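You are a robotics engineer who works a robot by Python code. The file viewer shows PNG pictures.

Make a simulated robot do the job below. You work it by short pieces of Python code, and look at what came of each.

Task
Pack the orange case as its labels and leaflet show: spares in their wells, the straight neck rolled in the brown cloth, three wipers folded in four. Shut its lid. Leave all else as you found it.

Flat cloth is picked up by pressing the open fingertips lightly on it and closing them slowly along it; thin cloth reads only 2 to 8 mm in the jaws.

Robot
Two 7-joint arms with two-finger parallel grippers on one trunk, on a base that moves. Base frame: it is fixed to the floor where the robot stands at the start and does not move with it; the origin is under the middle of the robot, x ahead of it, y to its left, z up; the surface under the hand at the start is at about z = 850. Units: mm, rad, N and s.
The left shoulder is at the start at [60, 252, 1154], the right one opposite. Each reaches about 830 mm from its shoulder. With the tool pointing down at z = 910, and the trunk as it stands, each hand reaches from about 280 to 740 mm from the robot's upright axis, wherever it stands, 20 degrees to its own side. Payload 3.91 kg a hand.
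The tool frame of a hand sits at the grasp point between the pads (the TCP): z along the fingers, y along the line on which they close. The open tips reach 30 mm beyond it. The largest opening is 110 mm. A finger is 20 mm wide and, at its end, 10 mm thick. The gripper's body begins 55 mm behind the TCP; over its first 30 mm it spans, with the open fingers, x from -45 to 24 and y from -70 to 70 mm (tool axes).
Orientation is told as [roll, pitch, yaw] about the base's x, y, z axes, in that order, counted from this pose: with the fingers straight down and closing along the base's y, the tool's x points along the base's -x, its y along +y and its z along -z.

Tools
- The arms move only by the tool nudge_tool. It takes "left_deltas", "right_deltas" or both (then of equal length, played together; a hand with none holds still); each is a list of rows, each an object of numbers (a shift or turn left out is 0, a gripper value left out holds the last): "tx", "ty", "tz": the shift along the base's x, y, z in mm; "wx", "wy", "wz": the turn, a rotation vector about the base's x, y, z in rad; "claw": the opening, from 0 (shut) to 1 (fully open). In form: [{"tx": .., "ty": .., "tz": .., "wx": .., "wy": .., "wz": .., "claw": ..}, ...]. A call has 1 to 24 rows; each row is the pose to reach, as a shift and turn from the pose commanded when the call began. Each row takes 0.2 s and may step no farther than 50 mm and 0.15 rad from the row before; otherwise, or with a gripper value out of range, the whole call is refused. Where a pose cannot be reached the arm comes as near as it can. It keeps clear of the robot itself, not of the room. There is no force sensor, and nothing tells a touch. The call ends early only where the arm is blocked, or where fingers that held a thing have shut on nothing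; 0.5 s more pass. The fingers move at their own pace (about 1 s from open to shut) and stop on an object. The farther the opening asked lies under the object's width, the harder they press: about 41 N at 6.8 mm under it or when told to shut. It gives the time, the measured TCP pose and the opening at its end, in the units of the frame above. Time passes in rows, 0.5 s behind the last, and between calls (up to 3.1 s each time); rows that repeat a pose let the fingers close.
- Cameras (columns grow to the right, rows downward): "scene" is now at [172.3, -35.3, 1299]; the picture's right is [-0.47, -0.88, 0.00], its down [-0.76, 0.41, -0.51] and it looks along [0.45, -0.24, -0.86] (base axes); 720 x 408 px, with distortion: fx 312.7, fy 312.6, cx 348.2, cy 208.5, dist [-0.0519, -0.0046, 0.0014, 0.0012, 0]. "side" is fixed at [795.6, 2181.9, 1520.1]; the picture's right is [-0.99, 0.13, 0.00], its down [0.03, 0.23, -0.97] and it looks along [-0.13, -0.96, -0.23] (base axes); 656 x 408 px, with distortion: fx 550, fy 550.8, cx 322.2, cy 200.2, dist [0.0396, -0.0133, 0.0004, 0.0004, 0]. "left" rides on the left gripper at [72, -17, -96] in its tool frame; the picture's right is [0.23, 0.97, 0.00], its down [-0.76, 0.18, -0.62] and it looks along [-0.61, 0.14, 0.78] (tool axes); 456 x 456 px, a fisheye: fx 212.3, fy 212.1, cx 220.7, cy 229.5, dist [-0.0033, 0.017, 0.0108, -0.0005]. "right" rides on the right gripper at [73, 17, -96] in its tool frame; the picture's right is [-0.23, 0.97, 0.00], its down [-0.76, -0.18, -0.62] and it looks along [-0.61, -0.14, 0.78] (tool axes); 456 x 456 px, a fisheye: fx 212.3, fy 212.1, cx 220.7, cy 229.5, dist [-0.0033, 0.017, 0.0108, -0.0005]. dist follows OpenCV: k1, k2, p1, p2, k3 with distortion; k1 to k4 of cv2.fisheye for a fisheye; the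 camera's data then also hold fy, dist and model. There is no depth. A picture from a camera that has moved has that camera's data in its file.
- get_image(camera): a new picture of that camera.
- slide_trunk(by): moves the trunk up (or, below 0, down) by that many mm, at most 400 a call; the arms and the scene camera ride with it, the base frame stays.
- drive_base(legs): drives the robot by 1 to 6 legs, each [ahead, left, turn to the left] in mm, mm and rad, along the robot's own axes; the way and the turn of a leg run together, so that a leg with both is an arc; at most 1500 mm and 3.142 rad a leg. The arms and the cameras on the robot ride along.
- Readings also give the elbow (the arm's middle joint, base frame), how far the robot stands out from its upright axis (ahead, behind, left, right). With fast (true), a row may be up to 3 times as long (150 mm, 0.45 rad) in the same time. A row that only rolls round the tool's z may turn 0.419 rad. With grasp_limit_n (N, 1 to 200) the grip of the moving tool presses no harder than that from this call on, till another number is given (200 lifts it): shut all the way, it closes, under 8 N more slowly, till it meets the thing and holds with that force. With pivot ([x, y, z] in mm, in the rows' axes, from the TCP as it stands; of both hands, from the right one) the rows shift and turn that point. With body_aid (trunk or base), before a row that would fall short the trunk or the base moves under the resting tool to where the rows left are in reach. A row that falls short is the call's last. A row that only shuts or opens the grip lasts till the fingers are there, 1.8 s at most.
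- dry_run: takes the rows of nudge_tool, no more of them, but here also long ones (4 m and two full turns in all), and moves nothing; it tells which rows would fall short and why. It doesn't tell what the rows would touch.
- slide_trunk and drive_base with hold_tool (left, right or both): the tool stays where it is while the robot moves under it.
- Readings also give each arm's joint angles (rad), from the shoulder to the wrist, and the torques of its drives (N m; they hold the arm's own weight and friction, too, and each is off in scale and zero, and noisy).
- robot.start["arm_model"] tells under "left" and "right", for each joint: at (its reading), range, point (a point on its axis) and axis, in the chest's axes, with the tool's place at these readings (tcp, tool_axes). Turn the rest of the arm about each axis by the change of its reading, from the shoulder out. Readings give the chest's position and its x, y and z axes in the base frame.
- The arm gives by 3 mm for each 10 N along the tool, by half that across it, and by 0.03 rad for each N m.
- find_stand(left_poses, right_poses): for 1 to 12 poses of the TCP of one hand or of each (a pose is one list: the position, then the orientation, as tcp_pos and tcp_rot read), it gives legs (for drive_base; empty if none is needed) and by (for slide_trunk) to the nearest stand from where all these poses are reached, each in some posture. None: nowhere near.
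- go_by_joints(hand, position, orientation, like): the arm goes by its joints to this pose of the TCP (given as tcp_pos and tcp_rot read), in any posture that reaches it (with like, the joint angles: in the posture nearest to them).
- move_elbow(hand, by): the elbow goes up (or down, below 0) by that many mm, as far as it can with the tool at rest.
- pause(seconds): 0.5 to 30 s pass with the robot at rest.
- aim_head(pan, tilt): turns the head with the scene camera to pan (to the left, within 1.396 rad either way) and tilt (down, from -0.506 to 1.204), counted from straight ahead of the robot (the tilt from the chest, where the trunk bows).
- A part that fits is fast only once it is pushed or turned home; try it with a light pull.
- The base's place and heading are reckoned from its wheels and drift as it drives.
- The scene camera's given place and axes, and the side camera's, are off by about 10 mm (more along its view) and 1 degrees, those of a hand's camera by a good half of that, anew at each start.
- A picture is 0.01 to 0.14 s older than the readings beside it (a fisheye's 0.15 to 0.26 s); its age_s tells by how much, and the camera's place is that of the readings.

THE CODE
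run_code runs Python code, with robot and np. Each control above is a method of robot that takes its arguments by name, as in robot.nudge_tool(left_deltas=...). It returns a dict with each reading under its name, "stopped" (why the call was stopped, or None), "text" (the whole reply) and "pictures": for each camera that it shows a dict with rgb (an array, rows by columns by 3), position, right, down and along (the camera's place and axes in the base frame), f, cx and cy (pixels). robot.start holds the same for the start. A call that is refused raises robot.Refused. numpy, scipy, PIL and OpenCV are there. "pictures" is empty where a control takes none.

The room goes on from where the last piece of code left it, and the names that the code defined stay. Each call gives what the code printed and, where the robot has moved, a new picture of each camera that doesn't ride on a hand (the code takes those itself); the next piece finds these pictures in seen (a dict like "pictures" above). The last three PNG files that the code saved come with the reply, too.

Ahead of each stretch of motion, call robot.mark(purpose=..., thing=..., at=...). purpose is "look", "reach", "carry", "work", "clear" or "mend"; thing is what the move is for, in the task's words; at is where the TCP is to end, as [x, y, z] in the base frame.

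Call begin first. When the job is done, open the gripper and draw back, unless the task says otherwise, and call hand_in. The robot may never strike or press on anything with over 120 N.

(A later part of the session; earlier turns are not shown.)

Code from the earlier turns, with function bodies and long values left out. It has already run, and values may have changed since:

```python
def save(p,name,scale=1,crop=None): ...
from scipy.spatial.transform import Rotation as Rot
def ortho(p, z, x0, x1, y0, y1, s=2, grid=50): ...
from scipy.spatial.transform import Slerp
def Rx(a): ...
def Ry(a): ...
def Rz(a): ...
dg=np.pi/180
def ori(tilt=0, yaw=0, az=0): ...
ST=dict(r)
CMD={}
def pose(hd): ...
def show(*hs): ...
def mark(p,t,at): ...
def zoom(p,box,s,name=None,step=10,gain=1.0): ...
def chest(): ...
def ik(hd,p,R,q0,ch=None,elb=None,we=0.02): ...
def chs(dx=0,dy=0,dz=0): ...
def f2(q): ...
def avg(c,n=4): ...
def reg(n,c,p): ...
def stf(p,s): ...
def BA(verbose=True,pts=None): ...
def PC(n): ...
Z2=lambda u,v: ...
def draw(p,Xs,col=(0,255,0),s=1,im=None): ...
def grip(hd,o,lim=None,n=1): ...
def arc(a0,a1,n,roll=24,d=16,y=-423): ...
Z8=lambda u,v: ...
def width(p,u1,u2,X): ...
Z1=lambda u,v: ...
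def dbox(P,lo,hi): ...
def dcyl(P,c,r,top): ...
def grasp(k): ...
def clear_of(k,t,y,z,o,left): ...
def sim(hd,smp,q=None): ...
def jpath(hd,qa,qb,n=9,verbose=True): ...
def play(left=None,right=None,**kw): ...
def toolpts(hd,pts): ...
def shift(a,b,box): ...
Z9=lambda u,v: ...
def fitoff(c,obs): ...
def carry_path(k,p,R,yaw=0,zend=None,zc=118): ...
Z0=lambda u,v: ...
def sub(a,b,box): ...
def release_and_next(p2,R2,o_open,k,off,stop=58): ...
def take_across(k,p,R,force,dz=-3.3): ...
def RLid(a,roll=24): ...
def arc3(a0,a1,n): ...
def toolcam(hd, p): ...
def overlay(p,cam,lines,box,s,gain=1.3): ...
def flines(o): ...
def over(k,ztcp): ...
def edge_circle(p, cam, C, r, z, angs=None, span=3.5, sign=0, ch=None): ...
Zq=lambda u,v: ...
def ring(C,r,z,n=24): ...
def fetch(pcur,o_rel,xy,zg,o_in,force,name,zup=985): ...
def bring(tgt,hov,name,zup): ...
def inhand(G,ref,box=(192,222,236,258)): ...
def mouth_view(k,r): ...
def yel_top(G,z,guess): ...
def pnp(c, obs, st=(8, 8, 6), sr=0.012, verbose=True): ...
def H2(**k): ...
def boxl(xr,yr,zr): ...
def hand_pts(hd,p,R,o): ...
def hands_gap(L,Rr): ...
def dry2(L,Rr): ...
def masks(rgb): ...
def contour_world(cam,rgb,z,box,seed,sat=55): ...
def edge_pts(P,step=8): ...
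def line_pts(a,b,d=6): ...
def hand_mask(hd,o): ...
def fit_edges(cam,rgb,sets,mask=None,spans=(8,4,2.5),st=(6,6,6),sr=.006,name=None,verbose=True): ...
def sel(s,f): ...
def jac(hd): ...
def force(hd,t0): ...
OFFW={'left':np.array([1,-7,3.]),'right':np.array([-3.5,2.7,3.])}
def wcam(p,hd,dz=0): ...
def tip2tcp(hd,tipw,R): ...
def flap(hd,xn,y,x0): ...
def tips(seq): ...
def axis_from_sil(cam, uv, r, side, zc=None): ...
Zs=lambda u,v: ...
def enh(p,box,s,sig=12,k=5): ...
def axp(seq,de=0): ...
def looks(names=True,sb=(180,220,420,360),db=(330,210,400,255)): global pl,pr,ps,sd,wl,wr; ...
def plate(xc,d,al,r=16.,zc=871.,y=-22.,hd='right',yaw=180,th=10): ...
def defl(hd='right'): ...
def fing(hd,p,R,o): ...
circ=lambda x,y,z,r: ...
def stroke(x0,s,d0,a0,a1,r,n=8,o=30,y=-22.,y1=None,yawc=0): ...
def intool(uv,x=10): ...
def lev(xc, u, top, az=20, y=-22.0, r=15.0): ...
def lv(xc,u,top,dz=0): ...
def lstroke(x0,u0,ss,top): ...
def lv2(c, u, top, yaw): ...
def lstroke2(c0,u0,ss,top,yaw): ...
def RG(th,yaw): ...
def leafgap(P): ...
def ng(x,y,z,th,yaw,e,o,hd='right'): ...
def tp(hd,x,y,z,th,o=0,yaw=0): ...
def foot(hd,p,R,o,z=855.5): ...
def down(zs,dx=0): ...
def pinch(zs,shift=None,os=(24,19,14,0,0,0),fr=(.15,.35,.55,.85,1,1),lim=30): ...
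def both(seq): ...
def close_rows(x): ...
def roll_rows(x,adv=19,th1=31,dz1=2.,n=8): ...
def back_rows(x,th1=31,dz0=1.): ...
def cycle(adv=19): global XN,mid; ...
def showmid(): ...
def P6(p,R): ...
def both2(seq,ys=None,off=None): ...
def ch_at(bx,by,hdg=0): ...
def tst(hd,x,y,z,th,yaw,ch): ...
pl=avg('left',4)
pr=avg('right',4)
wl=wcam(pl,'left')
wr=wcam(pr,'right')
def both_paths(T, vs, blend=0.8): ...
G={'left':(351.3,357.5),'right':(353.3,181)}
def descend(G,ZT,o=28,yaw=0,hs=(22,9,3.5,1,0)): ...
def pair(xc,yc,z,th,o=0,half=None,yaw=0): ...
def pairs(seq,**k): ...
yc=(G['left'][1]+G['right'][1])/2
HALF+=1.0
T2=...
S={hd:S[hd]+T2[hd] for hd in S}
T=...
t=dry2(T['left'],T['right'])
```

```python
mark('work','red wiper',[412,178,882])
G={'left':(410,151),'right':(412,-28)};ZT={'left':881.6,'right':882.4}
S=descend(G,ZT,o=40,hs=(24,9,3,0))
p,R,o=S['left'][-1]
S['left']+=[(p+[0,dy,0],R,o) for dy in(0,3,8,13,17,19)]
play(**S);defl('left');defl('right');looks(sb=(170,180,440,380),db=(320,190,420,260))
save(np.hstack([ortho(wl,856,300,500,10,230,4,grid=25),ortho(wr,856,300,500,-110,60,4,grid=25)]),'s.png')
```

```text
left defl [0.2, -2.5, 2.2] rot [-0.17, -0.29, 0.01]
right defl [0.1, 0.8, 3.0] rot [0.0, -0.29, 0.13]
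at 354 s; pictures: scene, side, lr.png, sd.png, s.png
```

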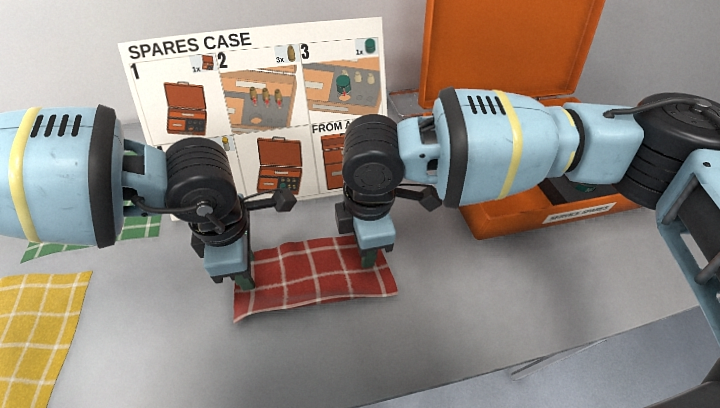

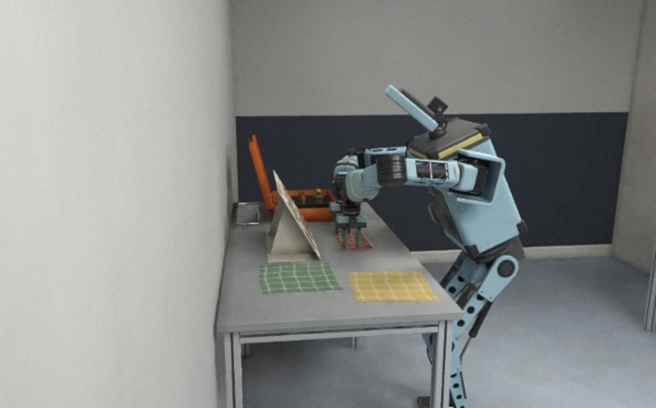

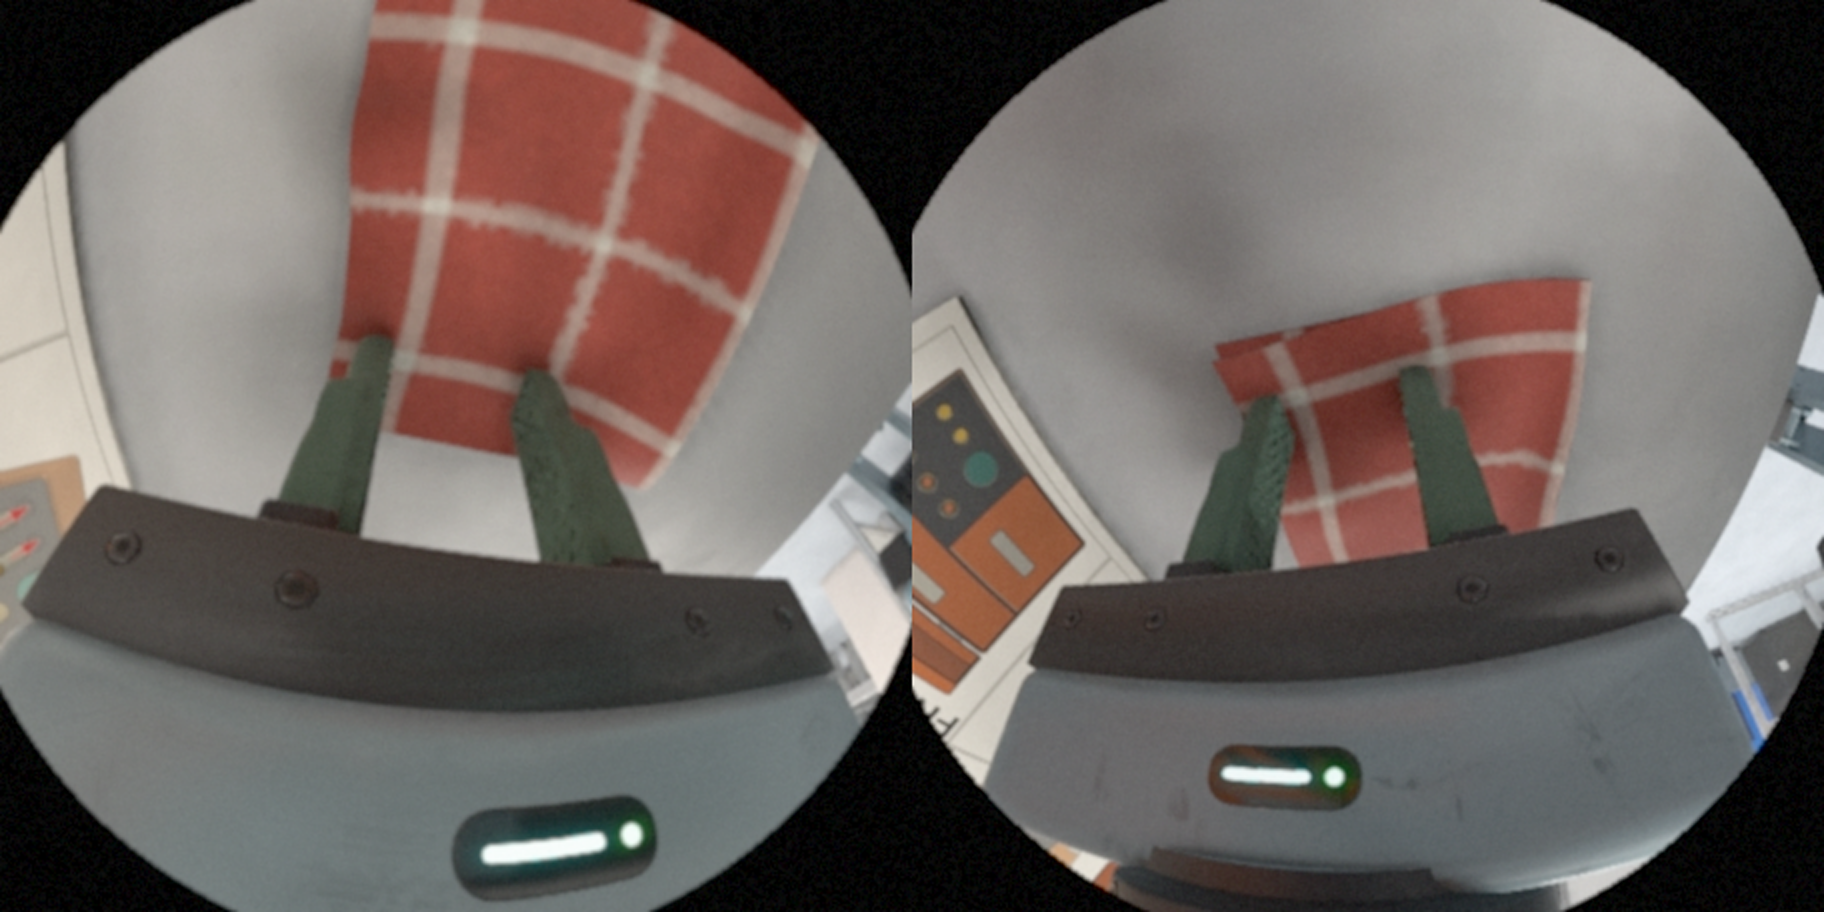

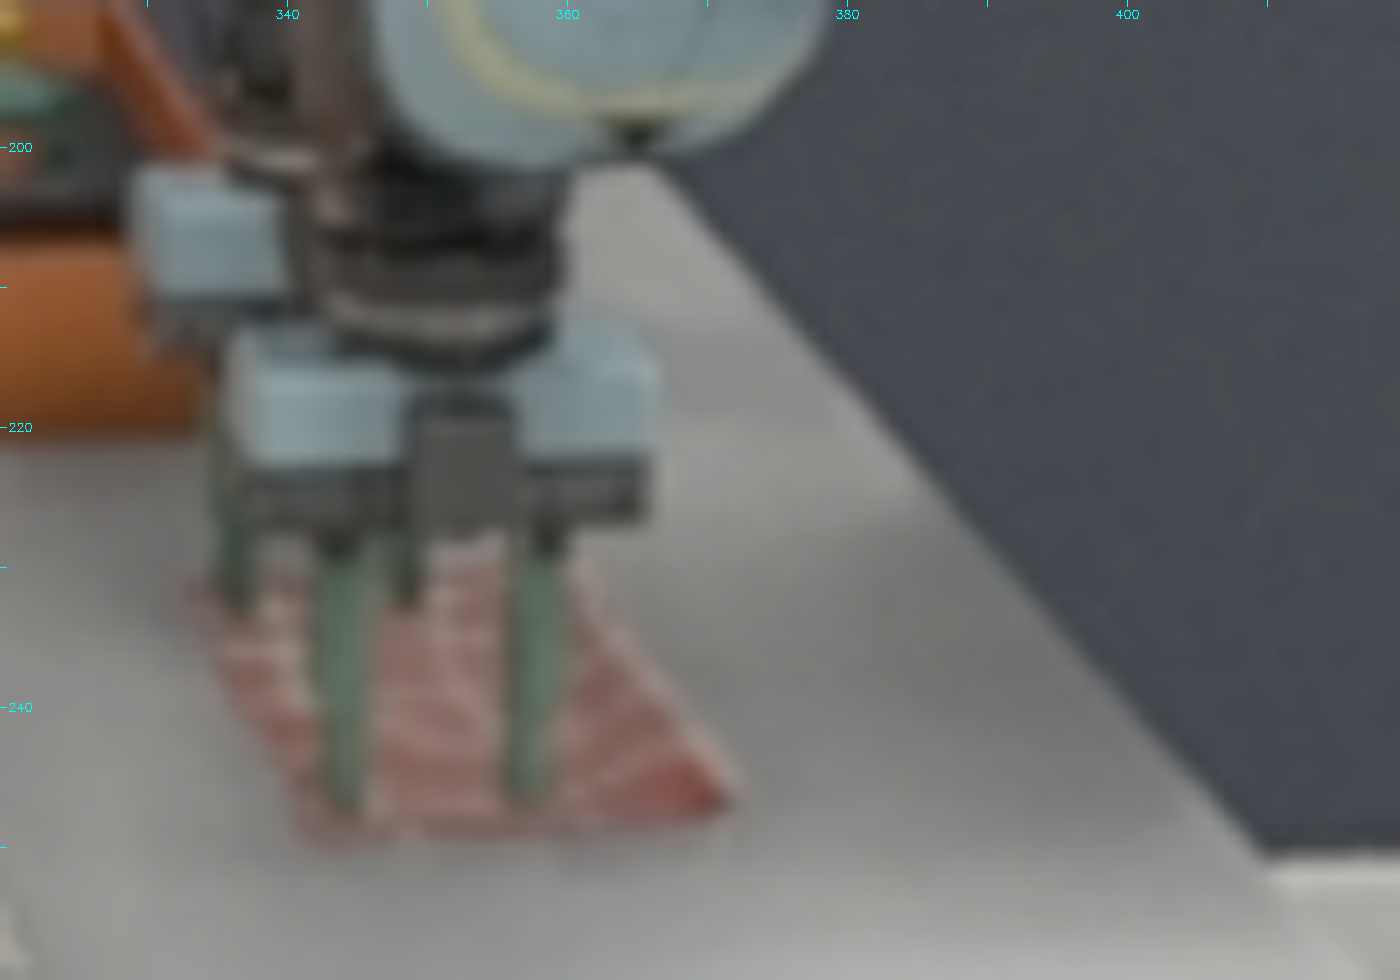

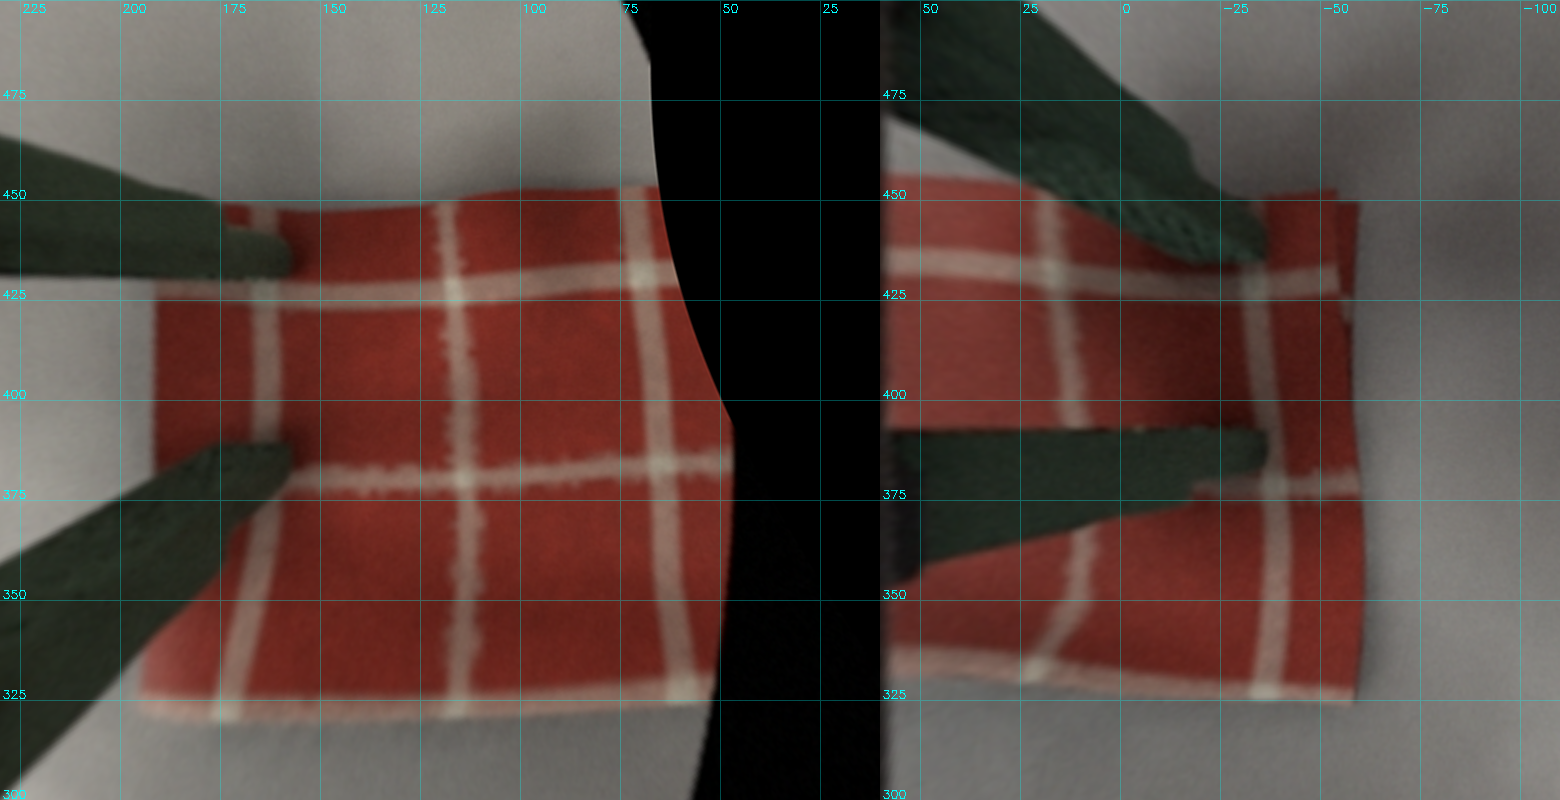

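```python
def bb(xc,yc,z,phi,th=0,o=0,half=None,beta=None):
    # hands back to back; phi=0: left in front; th>0: wrists toward phi-90
    half=H2W if half is None else half;beta=BETA if beta is None else beta
    Q=Rz(phi*dg)@Rx(th*dg);u=Q[:,0];out={}
    for hd,s,yw in(('left',1,180),('right',-1,0)):
        R=Q@Ry(s*beta*dg)@ori(0,yw);out[hd]=(np.array([xc,yc,z])+s*half*u-OFFW[hd]-R[:,2]*30,R,o)
    return out
def bbs(seq,**k):
    L=[bb(*a,**k) for a in seq];return {hd:[l[hd] for l in L] for hd in('left','right')}
def to_bb(goal,n=10,lift=22,zf=None):
    # from the side by side poses to the back to back ones, the left hand swinging its camera round the front
    S={'left':[],'right':[]};p0={hd:CMD[hd][0] for hd in S};c0=(p0['left']+p0['right'])/2;d0=p0['left']-p0['right']
    p1={hd:goal[hd][0] for hd in S};c1=(p1['left']+p1['right'])/2;d1=p1['left']-p1['right']
    a0,a1=np.arctan2(d0[1],d0[0]),np.arctan2(d1[1],d1[0]);r0,r1=np.hypot(*d0[:2])/2,np.hypot(*d1[:2])/2
    for i in range(1,n+1):
        t=i/n;s=t*t*(3-2*t)*.5+t*.5;a=a0+(a1-a0)*s;r=r0+(r1-r0)*s**1.6;c=c0+(c1-c0)*s
        for hd,sg in(('left',1),('right',-1)):
            R=Slerp([0,1],Rot.from_matrix(np.array([CMD[hd][1],goal[hd][1]])))(s).as_matrix()
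            q=c+sg*r*np.array([np.cos(a),np.sin(a),0]);q[2]=p0[hd][2]+(p1[hd][2]-p0[hd][2])*min(1,t*2.2)
            S[hd].append((q,R,CMD[hd][2]+(goal[hd][2]-CMD[hd][2])*min(1,t*2)))
    return S
H2W=50;BETA=4
for BETA in(0,3,6):
    goal=bb(390,66,895,0,0,30)
    S0={hd:[(CMD[hd][0]+[0,0,dz],CMD[hd][1],CMD[hd][2]) for dz in(6,18)] for hd in('left','right')}
    sv={k:list(v) for k,v in CMD.items()}
    for hd in S0: CMD[hd]=list(S0[hd][-1])
    S=to_bb(goal,n=14)
    for hd in S0: CMD[hd]=sv[hd];S[hd]=S0[hd]+S[hd]
    print(BETA,hands_gap(S['left'],S['right']));print(dry2(S['left'],S['right']))
```

```text
0 [48, 48, 49, 53, 68, 88, 78, 70, 64, 50, 40, 33, 21, 13, 12, 8]
every row is in reach
3 [48, 48, 49, 54, 69, 90, 80, 72, 68, 54, 45, 39, 36, 28, 21, 17]
every row is in reach
6 [48, 48, 49, 54, 70, 91, 81, 74, 71, 58, 50, 46, 44, 36, 30, 26]
every row is in reach
at 354 s; pictures: scene, side
```

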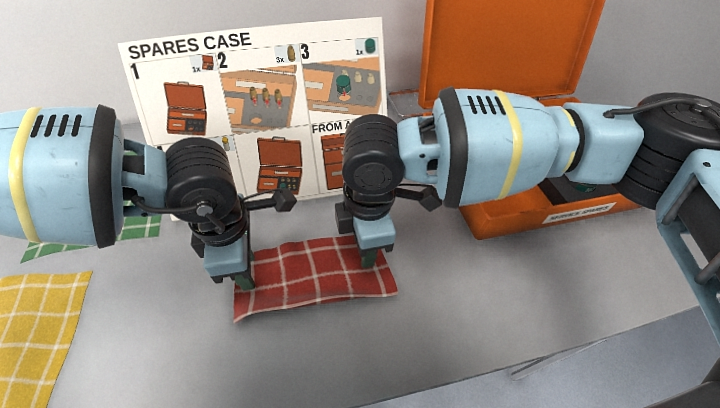

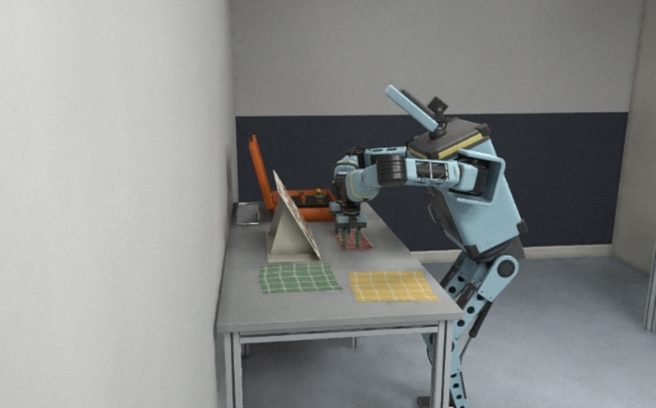

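```python
mark('reach','red wiper',[390,66,885])
H2W=49;BETA=5
goal=bb(390.5,66,893,0,0,30)
S0={hd:[(CMD[hd][0]+[0,0,dz],CMD[hd][1],CMD[hd][2]) for dz in(6,18)] for hd in('left','right')}
sv={k:list(v) for k,v in CMD.items()}
for hd in S0: CMD[hd]=list(S0[hd][-1])
S=to_bb(goal,n=14)
for hd in S0: CMD[hd]=sv[hd];S[hd]=S0[hd]+S[hd]
play(**S);show();looks(sb=(170,120,440,340),db=(310,170,410,260))
save(np.hstack([ortho(wl,856,300,500,-80,210,3,grid=25),ortho(wr,856,300,500,-80,210,3,grid=25)]),'s.png')
```

```text
left pos [445.8, 75.6, 919.5] rot [0.002, -0.087, -3.136] open 31.2 elb [340.9, 336.1, 1221.9] 
   q [2.248, 0.07, -2.054, 1.426, -1.148, 1.19, 1.203] tq [18.03, 5.2, 6.75, -2.22, 0.26, -0.37, -0.46] 
   cmd [444.6  76.3 919.9]
right pos [344.1, 72.2, 921.8] rot [0.0, -0.088, 0.002] open 31.2 elb [334.0, -236.1, 1121.0] 
   q [1.906, 0.305, -1.609, 1.998, 1.368, -1.56, 1.689] tq [14.17, 0.04, 8.95, 0.86, 0.0, -0.02, -0.1] 
   cmd [343.6  72.  921.6]
t 357.6 stopped None base [-48.7, 89.2, -0.007] chest [-6.4, 89.6, 1163.7]
at 358 s; pictures: scene, side, lr.png, sd.png, s.png
```

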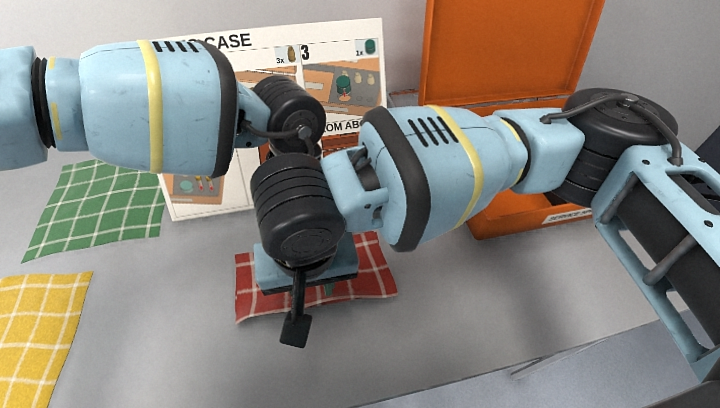

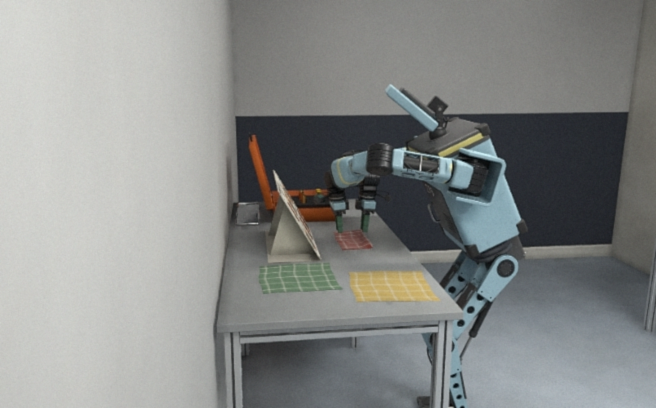

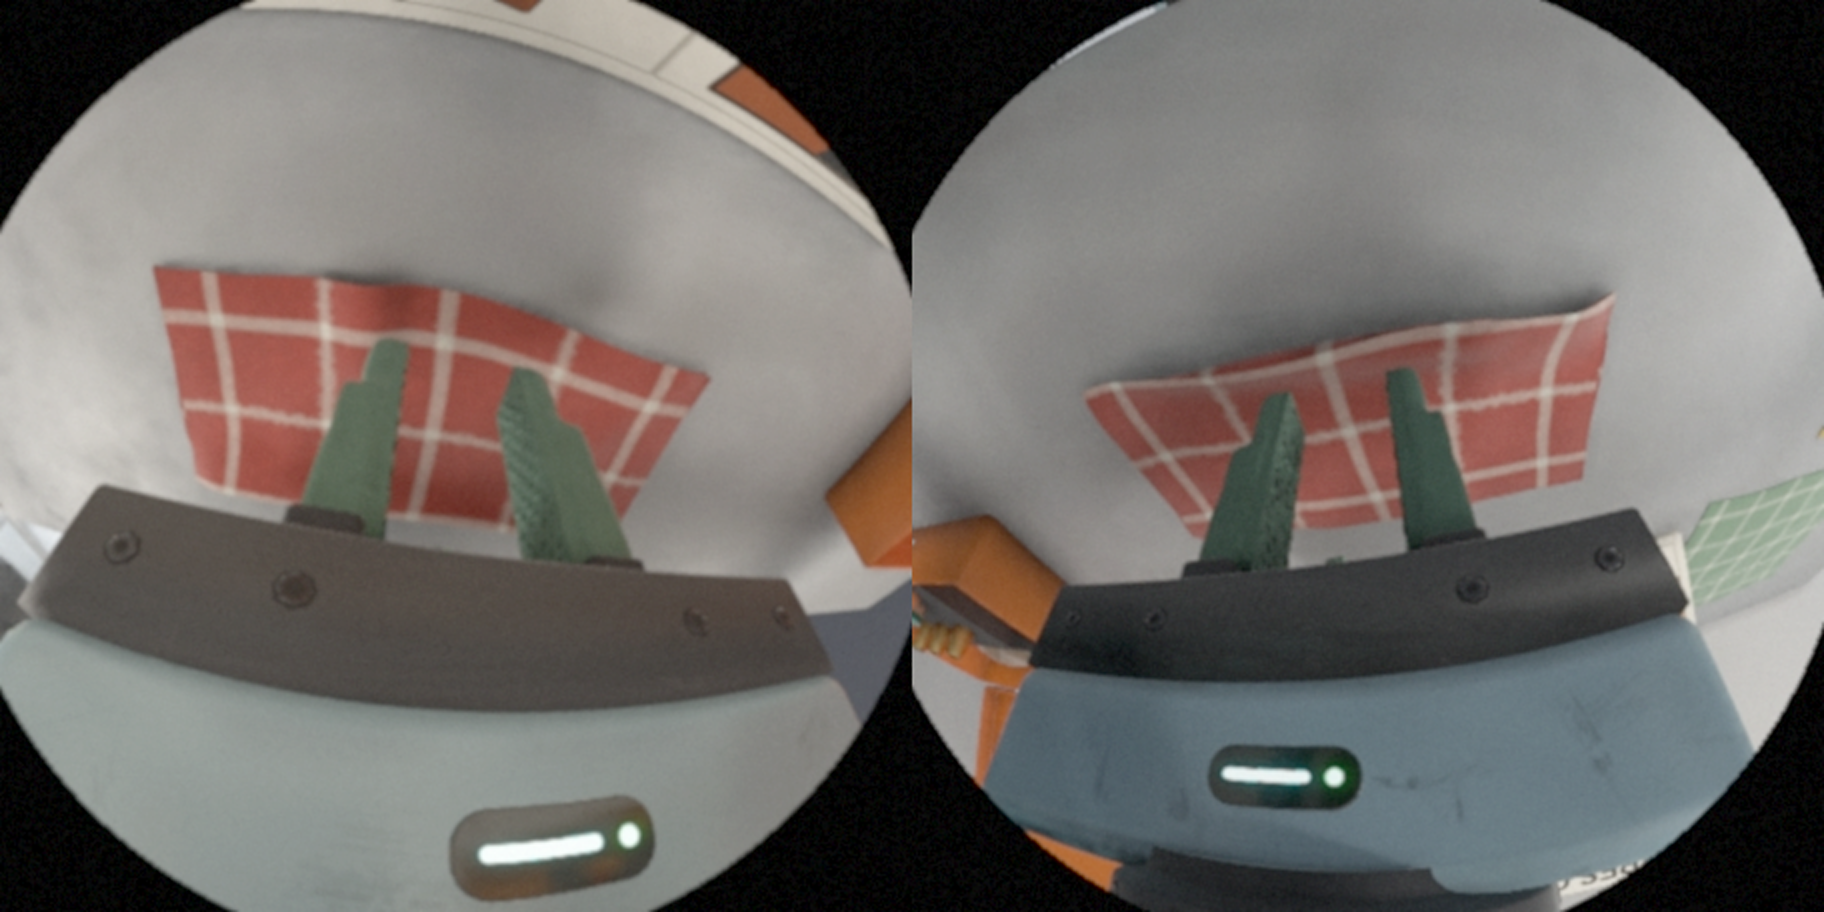

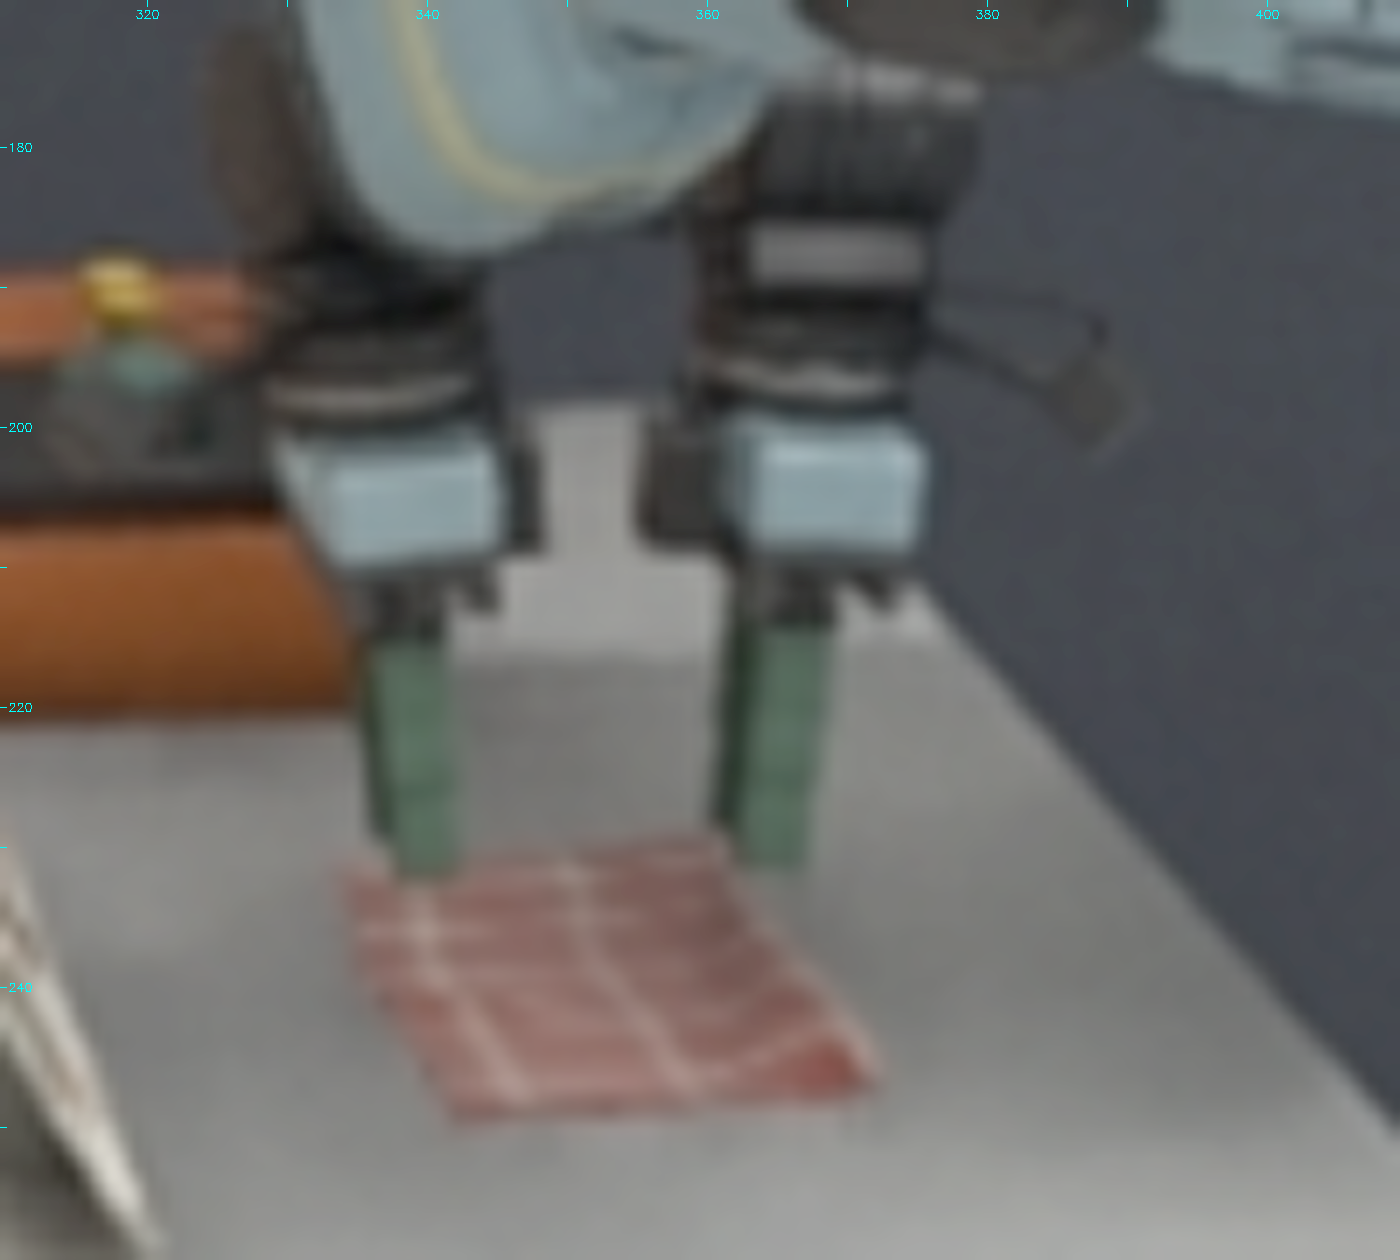

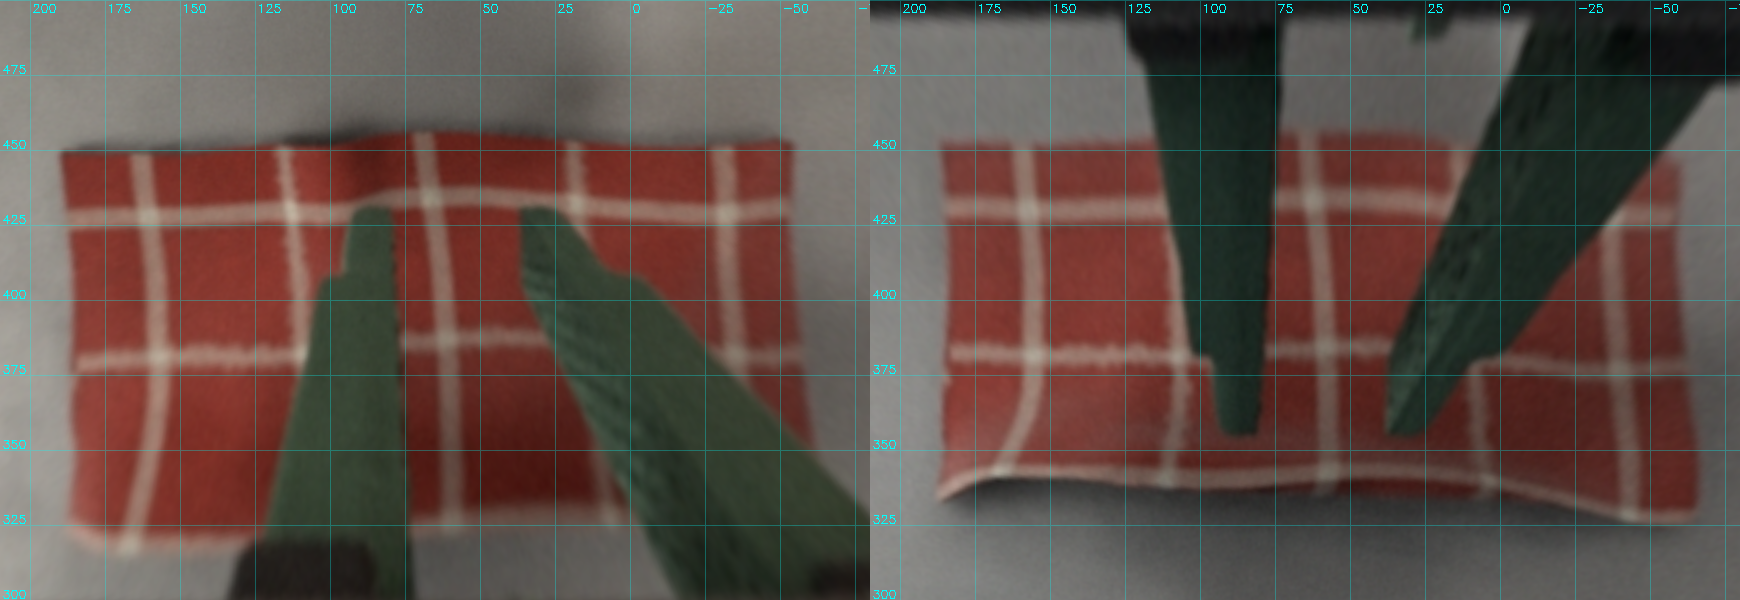

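```python
mark('work','red wiper',[390,70,884])
def descend2(P,ZT,hs=(22,9,3.5,1,0)):
    # P: wanted fingertip places (world); orientation and opening are kept
    S={}
    for hd,(x,y) in P.items():
        p0,R,o=CMD[hd];p=np.array([x,y,855])-OFFW[hd]-R[:,2]*30;S[hd]=[]
        for i,hh in enumerate(hs):
            f=min(1,(i+1)/2);q=p0+(p-p0)*f;q[2]=ZT[hd]+hh;S[hd].append((q,R,o))
    return S
G={'left':(436.5,69.3),'right':(342.5,62.2)};ZT={'left':881.3,'right':882.8}
play(**descend2(G,ZT));defl('left');defl('right')
d={hd:pose(hd)[0][2]-CMD[hd][0][2] for hd in G}
ZT={hd:ZT[hd]+np.clip(d[hd]-3.0,-2,2) for hd in G};print(ZT)
pinch(ZT,os=(26,22,18,14,0,0),fr=(.15,.3,.45,.6,.85,1))
defl('left');defl('right');print(ST['left_opening'],ST['right_opening']);looks(sb=(170,120,440,340),db=(310,170,410,260))
save(np.hstack([ortho(wl,856,300,500,-80,210,3,grid=25),ortho(wr,856,300,500,-80,210,3,grid=25)]),'s.png')
```

```text
left defl [0.9, -1.1, 2.4] rot [-0.17, -0.07, 0.11]
right defl [0.3, 0.4, 1.9] rot [0.0, -0.1, 0.11]
{'left': np.float64(880.7), 'right': np.float64(881.7)}
left defl [1.0, -1.3, 2.9] rot [-0.17, -0.19, 0.22]
right defl [-0.2, 0.2, 3.3] rot [-0.06, -0.33, 0.05]
2.3 2.3
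at 366 s; pictures: scene, side, lr.png, sd.png, s.png
```

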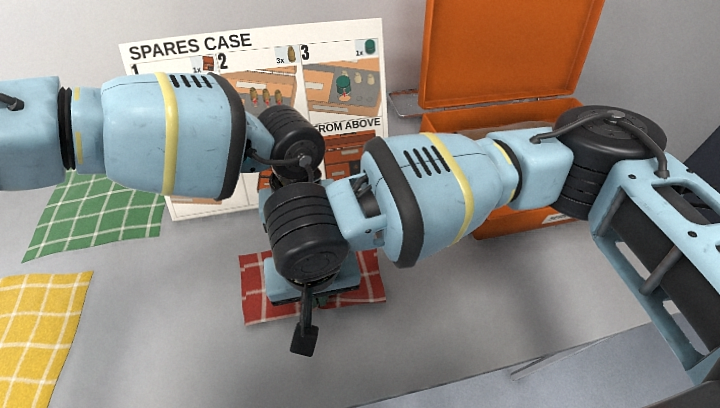

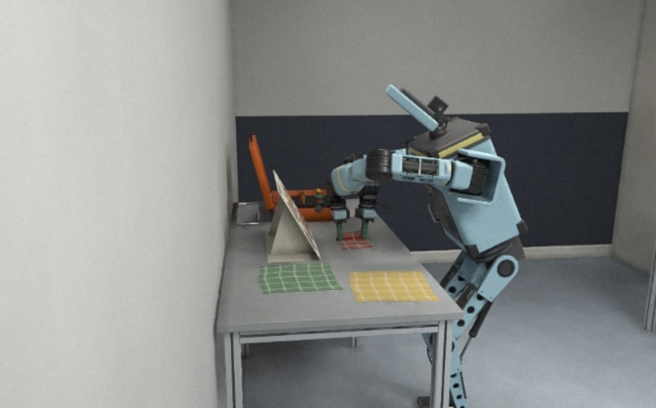

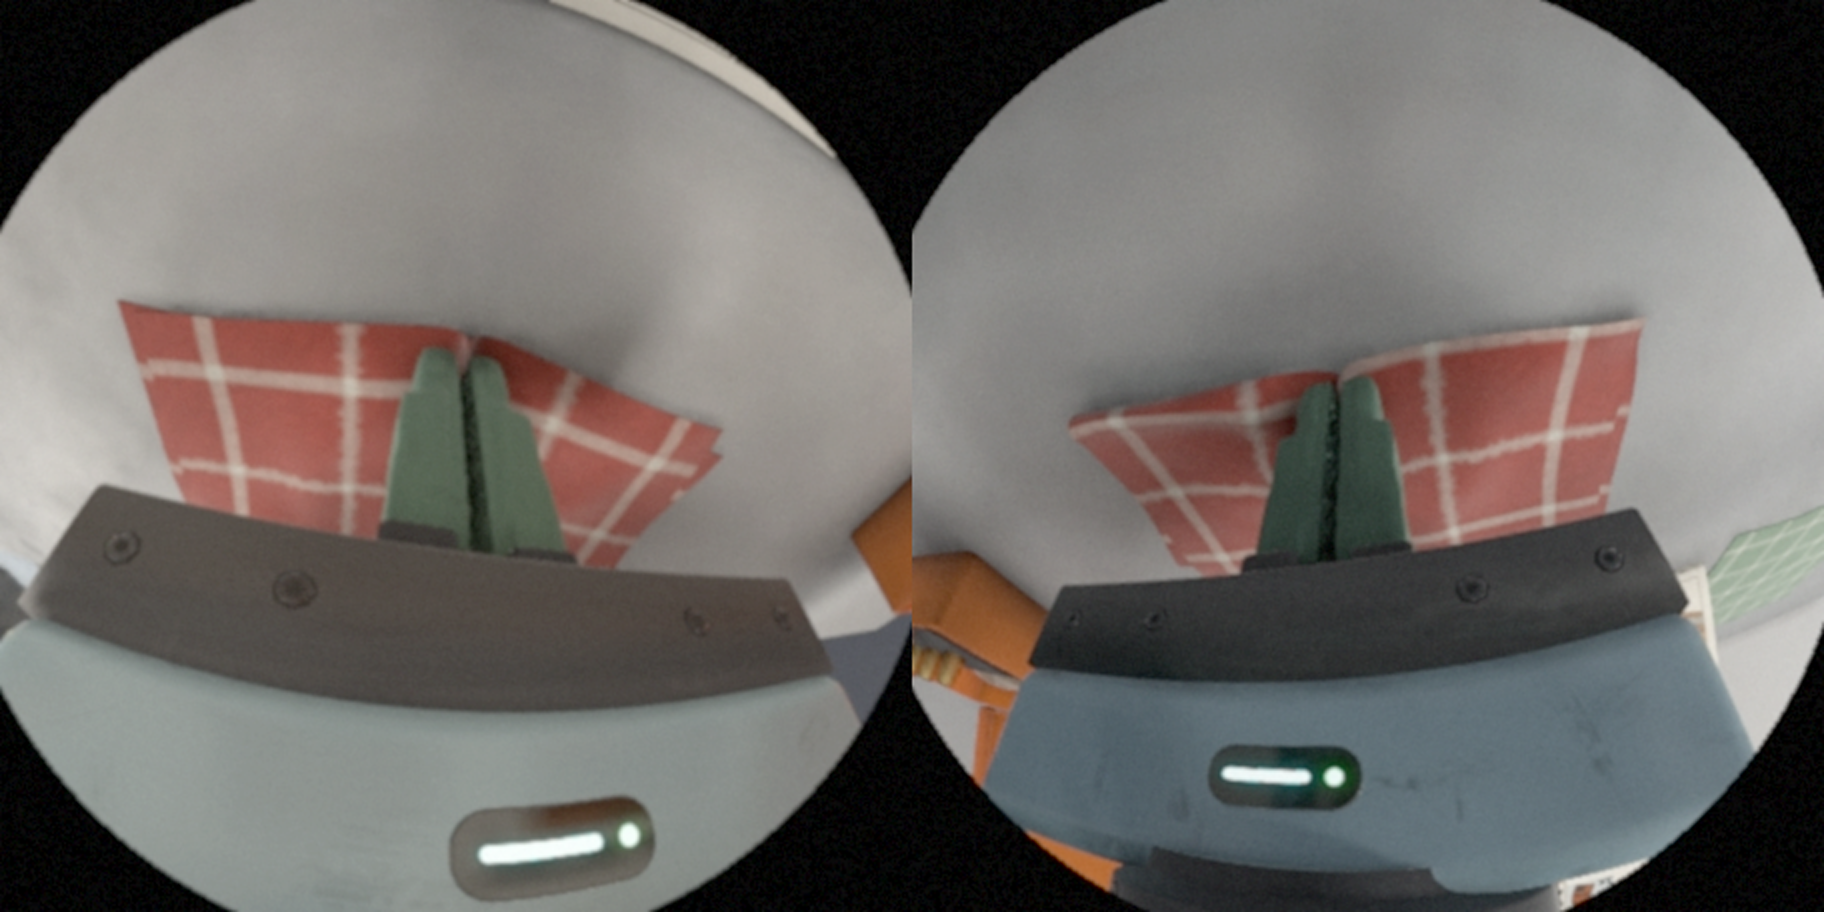

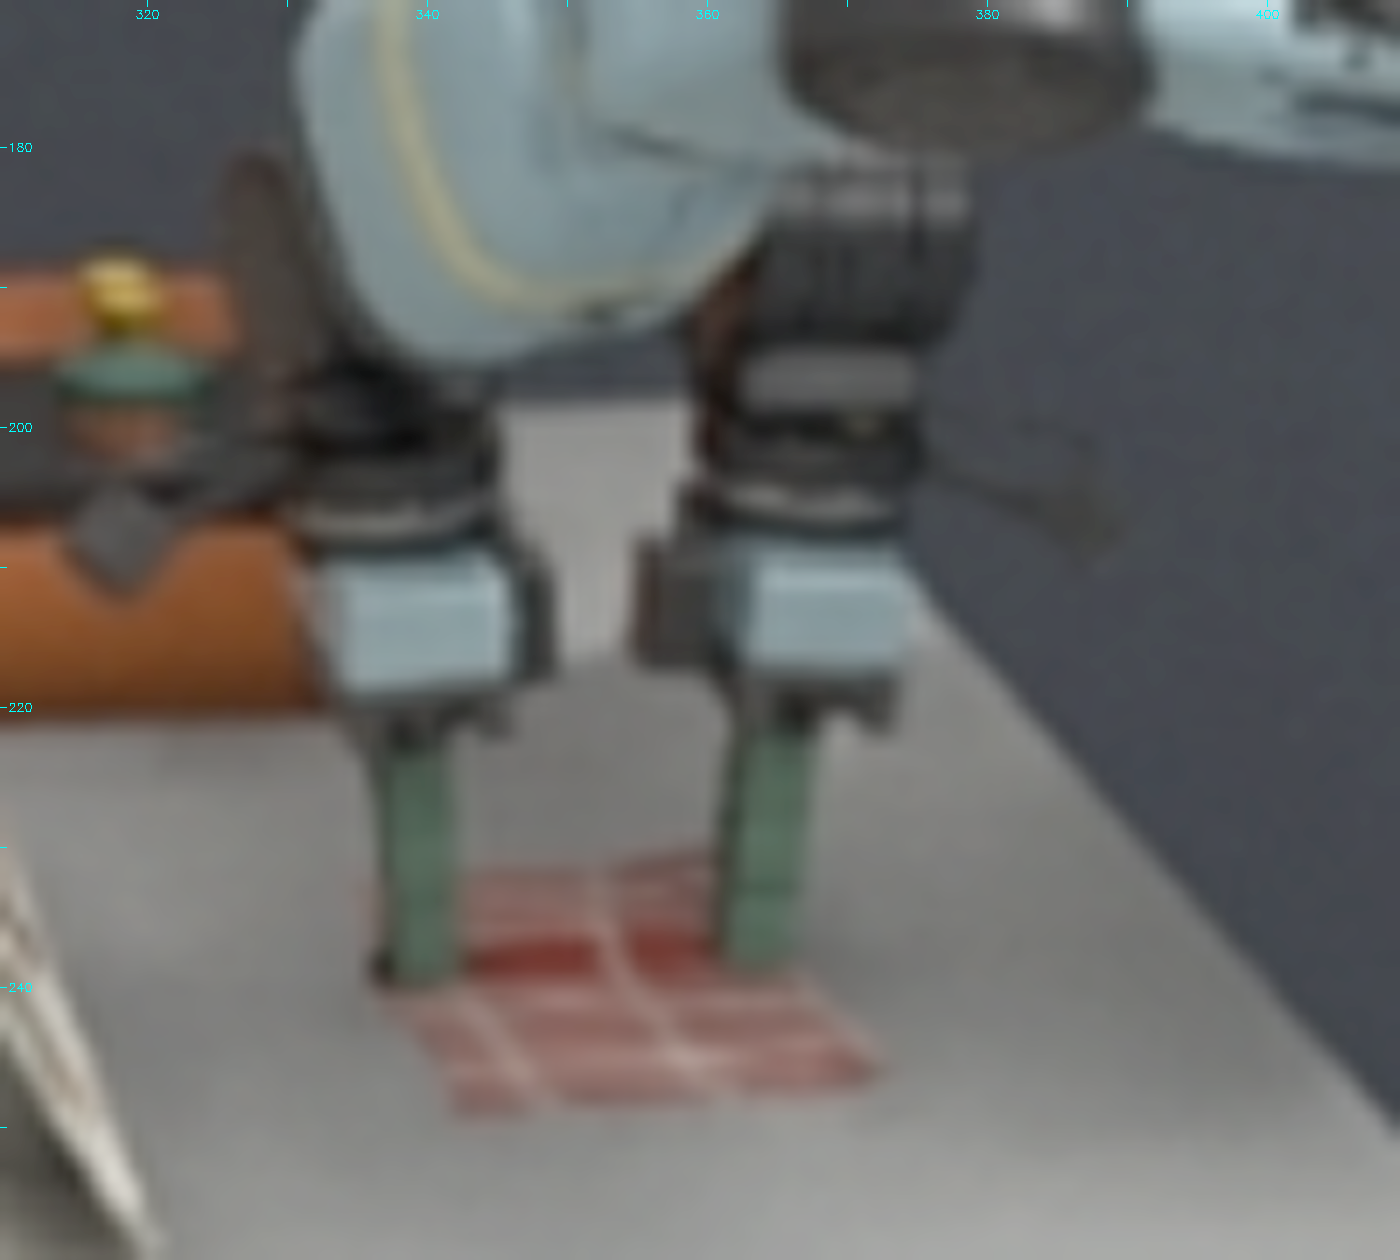

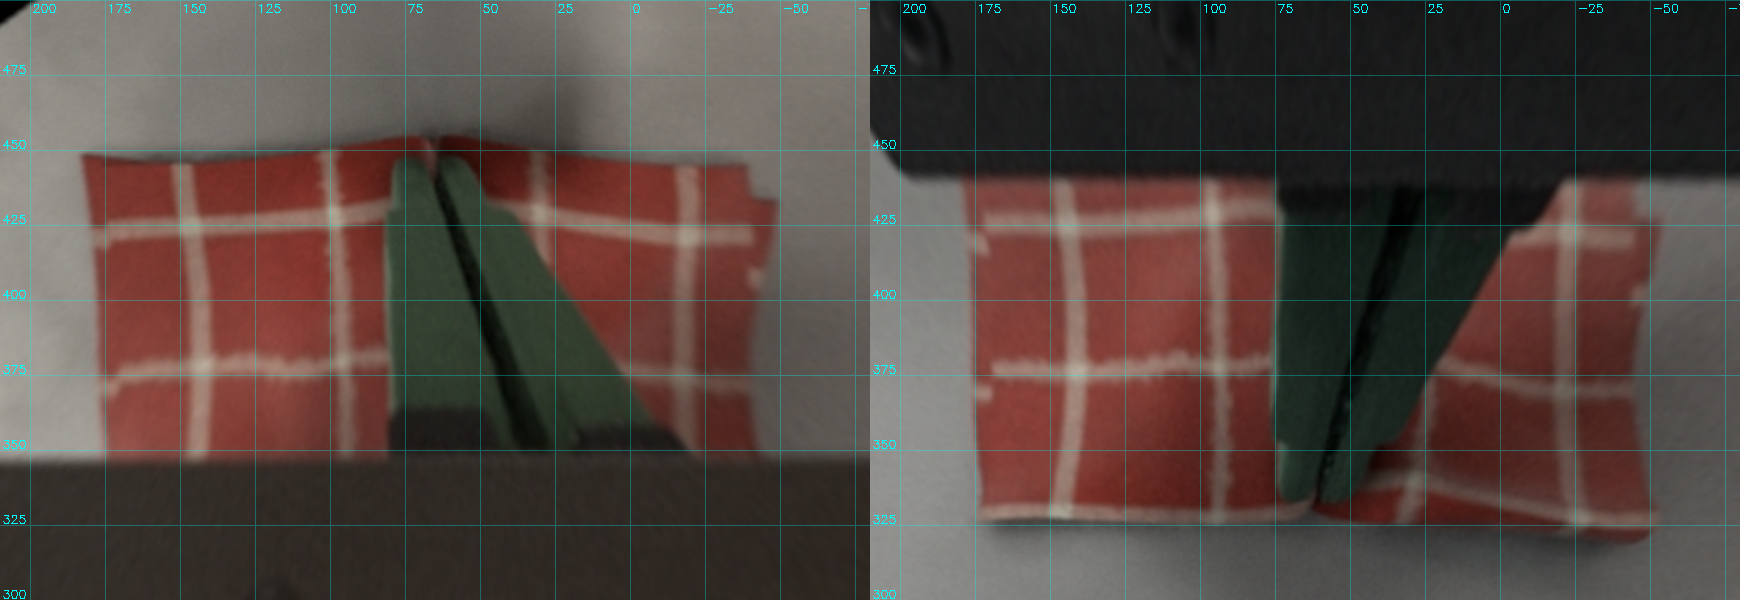

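```python
mark('carry','red wiper',[492,-320,900])
a=zoom(pl,(190,150,280,215),10,gain=1.5);b=zoom(pr,(165,165,255,230),10,gain=1.5)
S={hd:[(CMD[hd][0]+[0,0,dz],CMD[hd][1],0) for dz in(4,10,18,28,36)] for hd in('left','right')}
play(**S);print(ST['left_opening'],ST['right_opening']);looks(sb=(170,120,440,340),db=(310,170,410,260))
c=zoom(pl,(190,130,280,195),10,gain=1.5);d=zoom(pr,(165,145,255,210),10,gain=1.5)
save(np.vstack([np.hstack([a,b]),np.hstack([c,d])]),'s.png')
```

```text
2.3 2.3
at 368 s; pictures: scene, side, lr.png, sd.png, s.png
```

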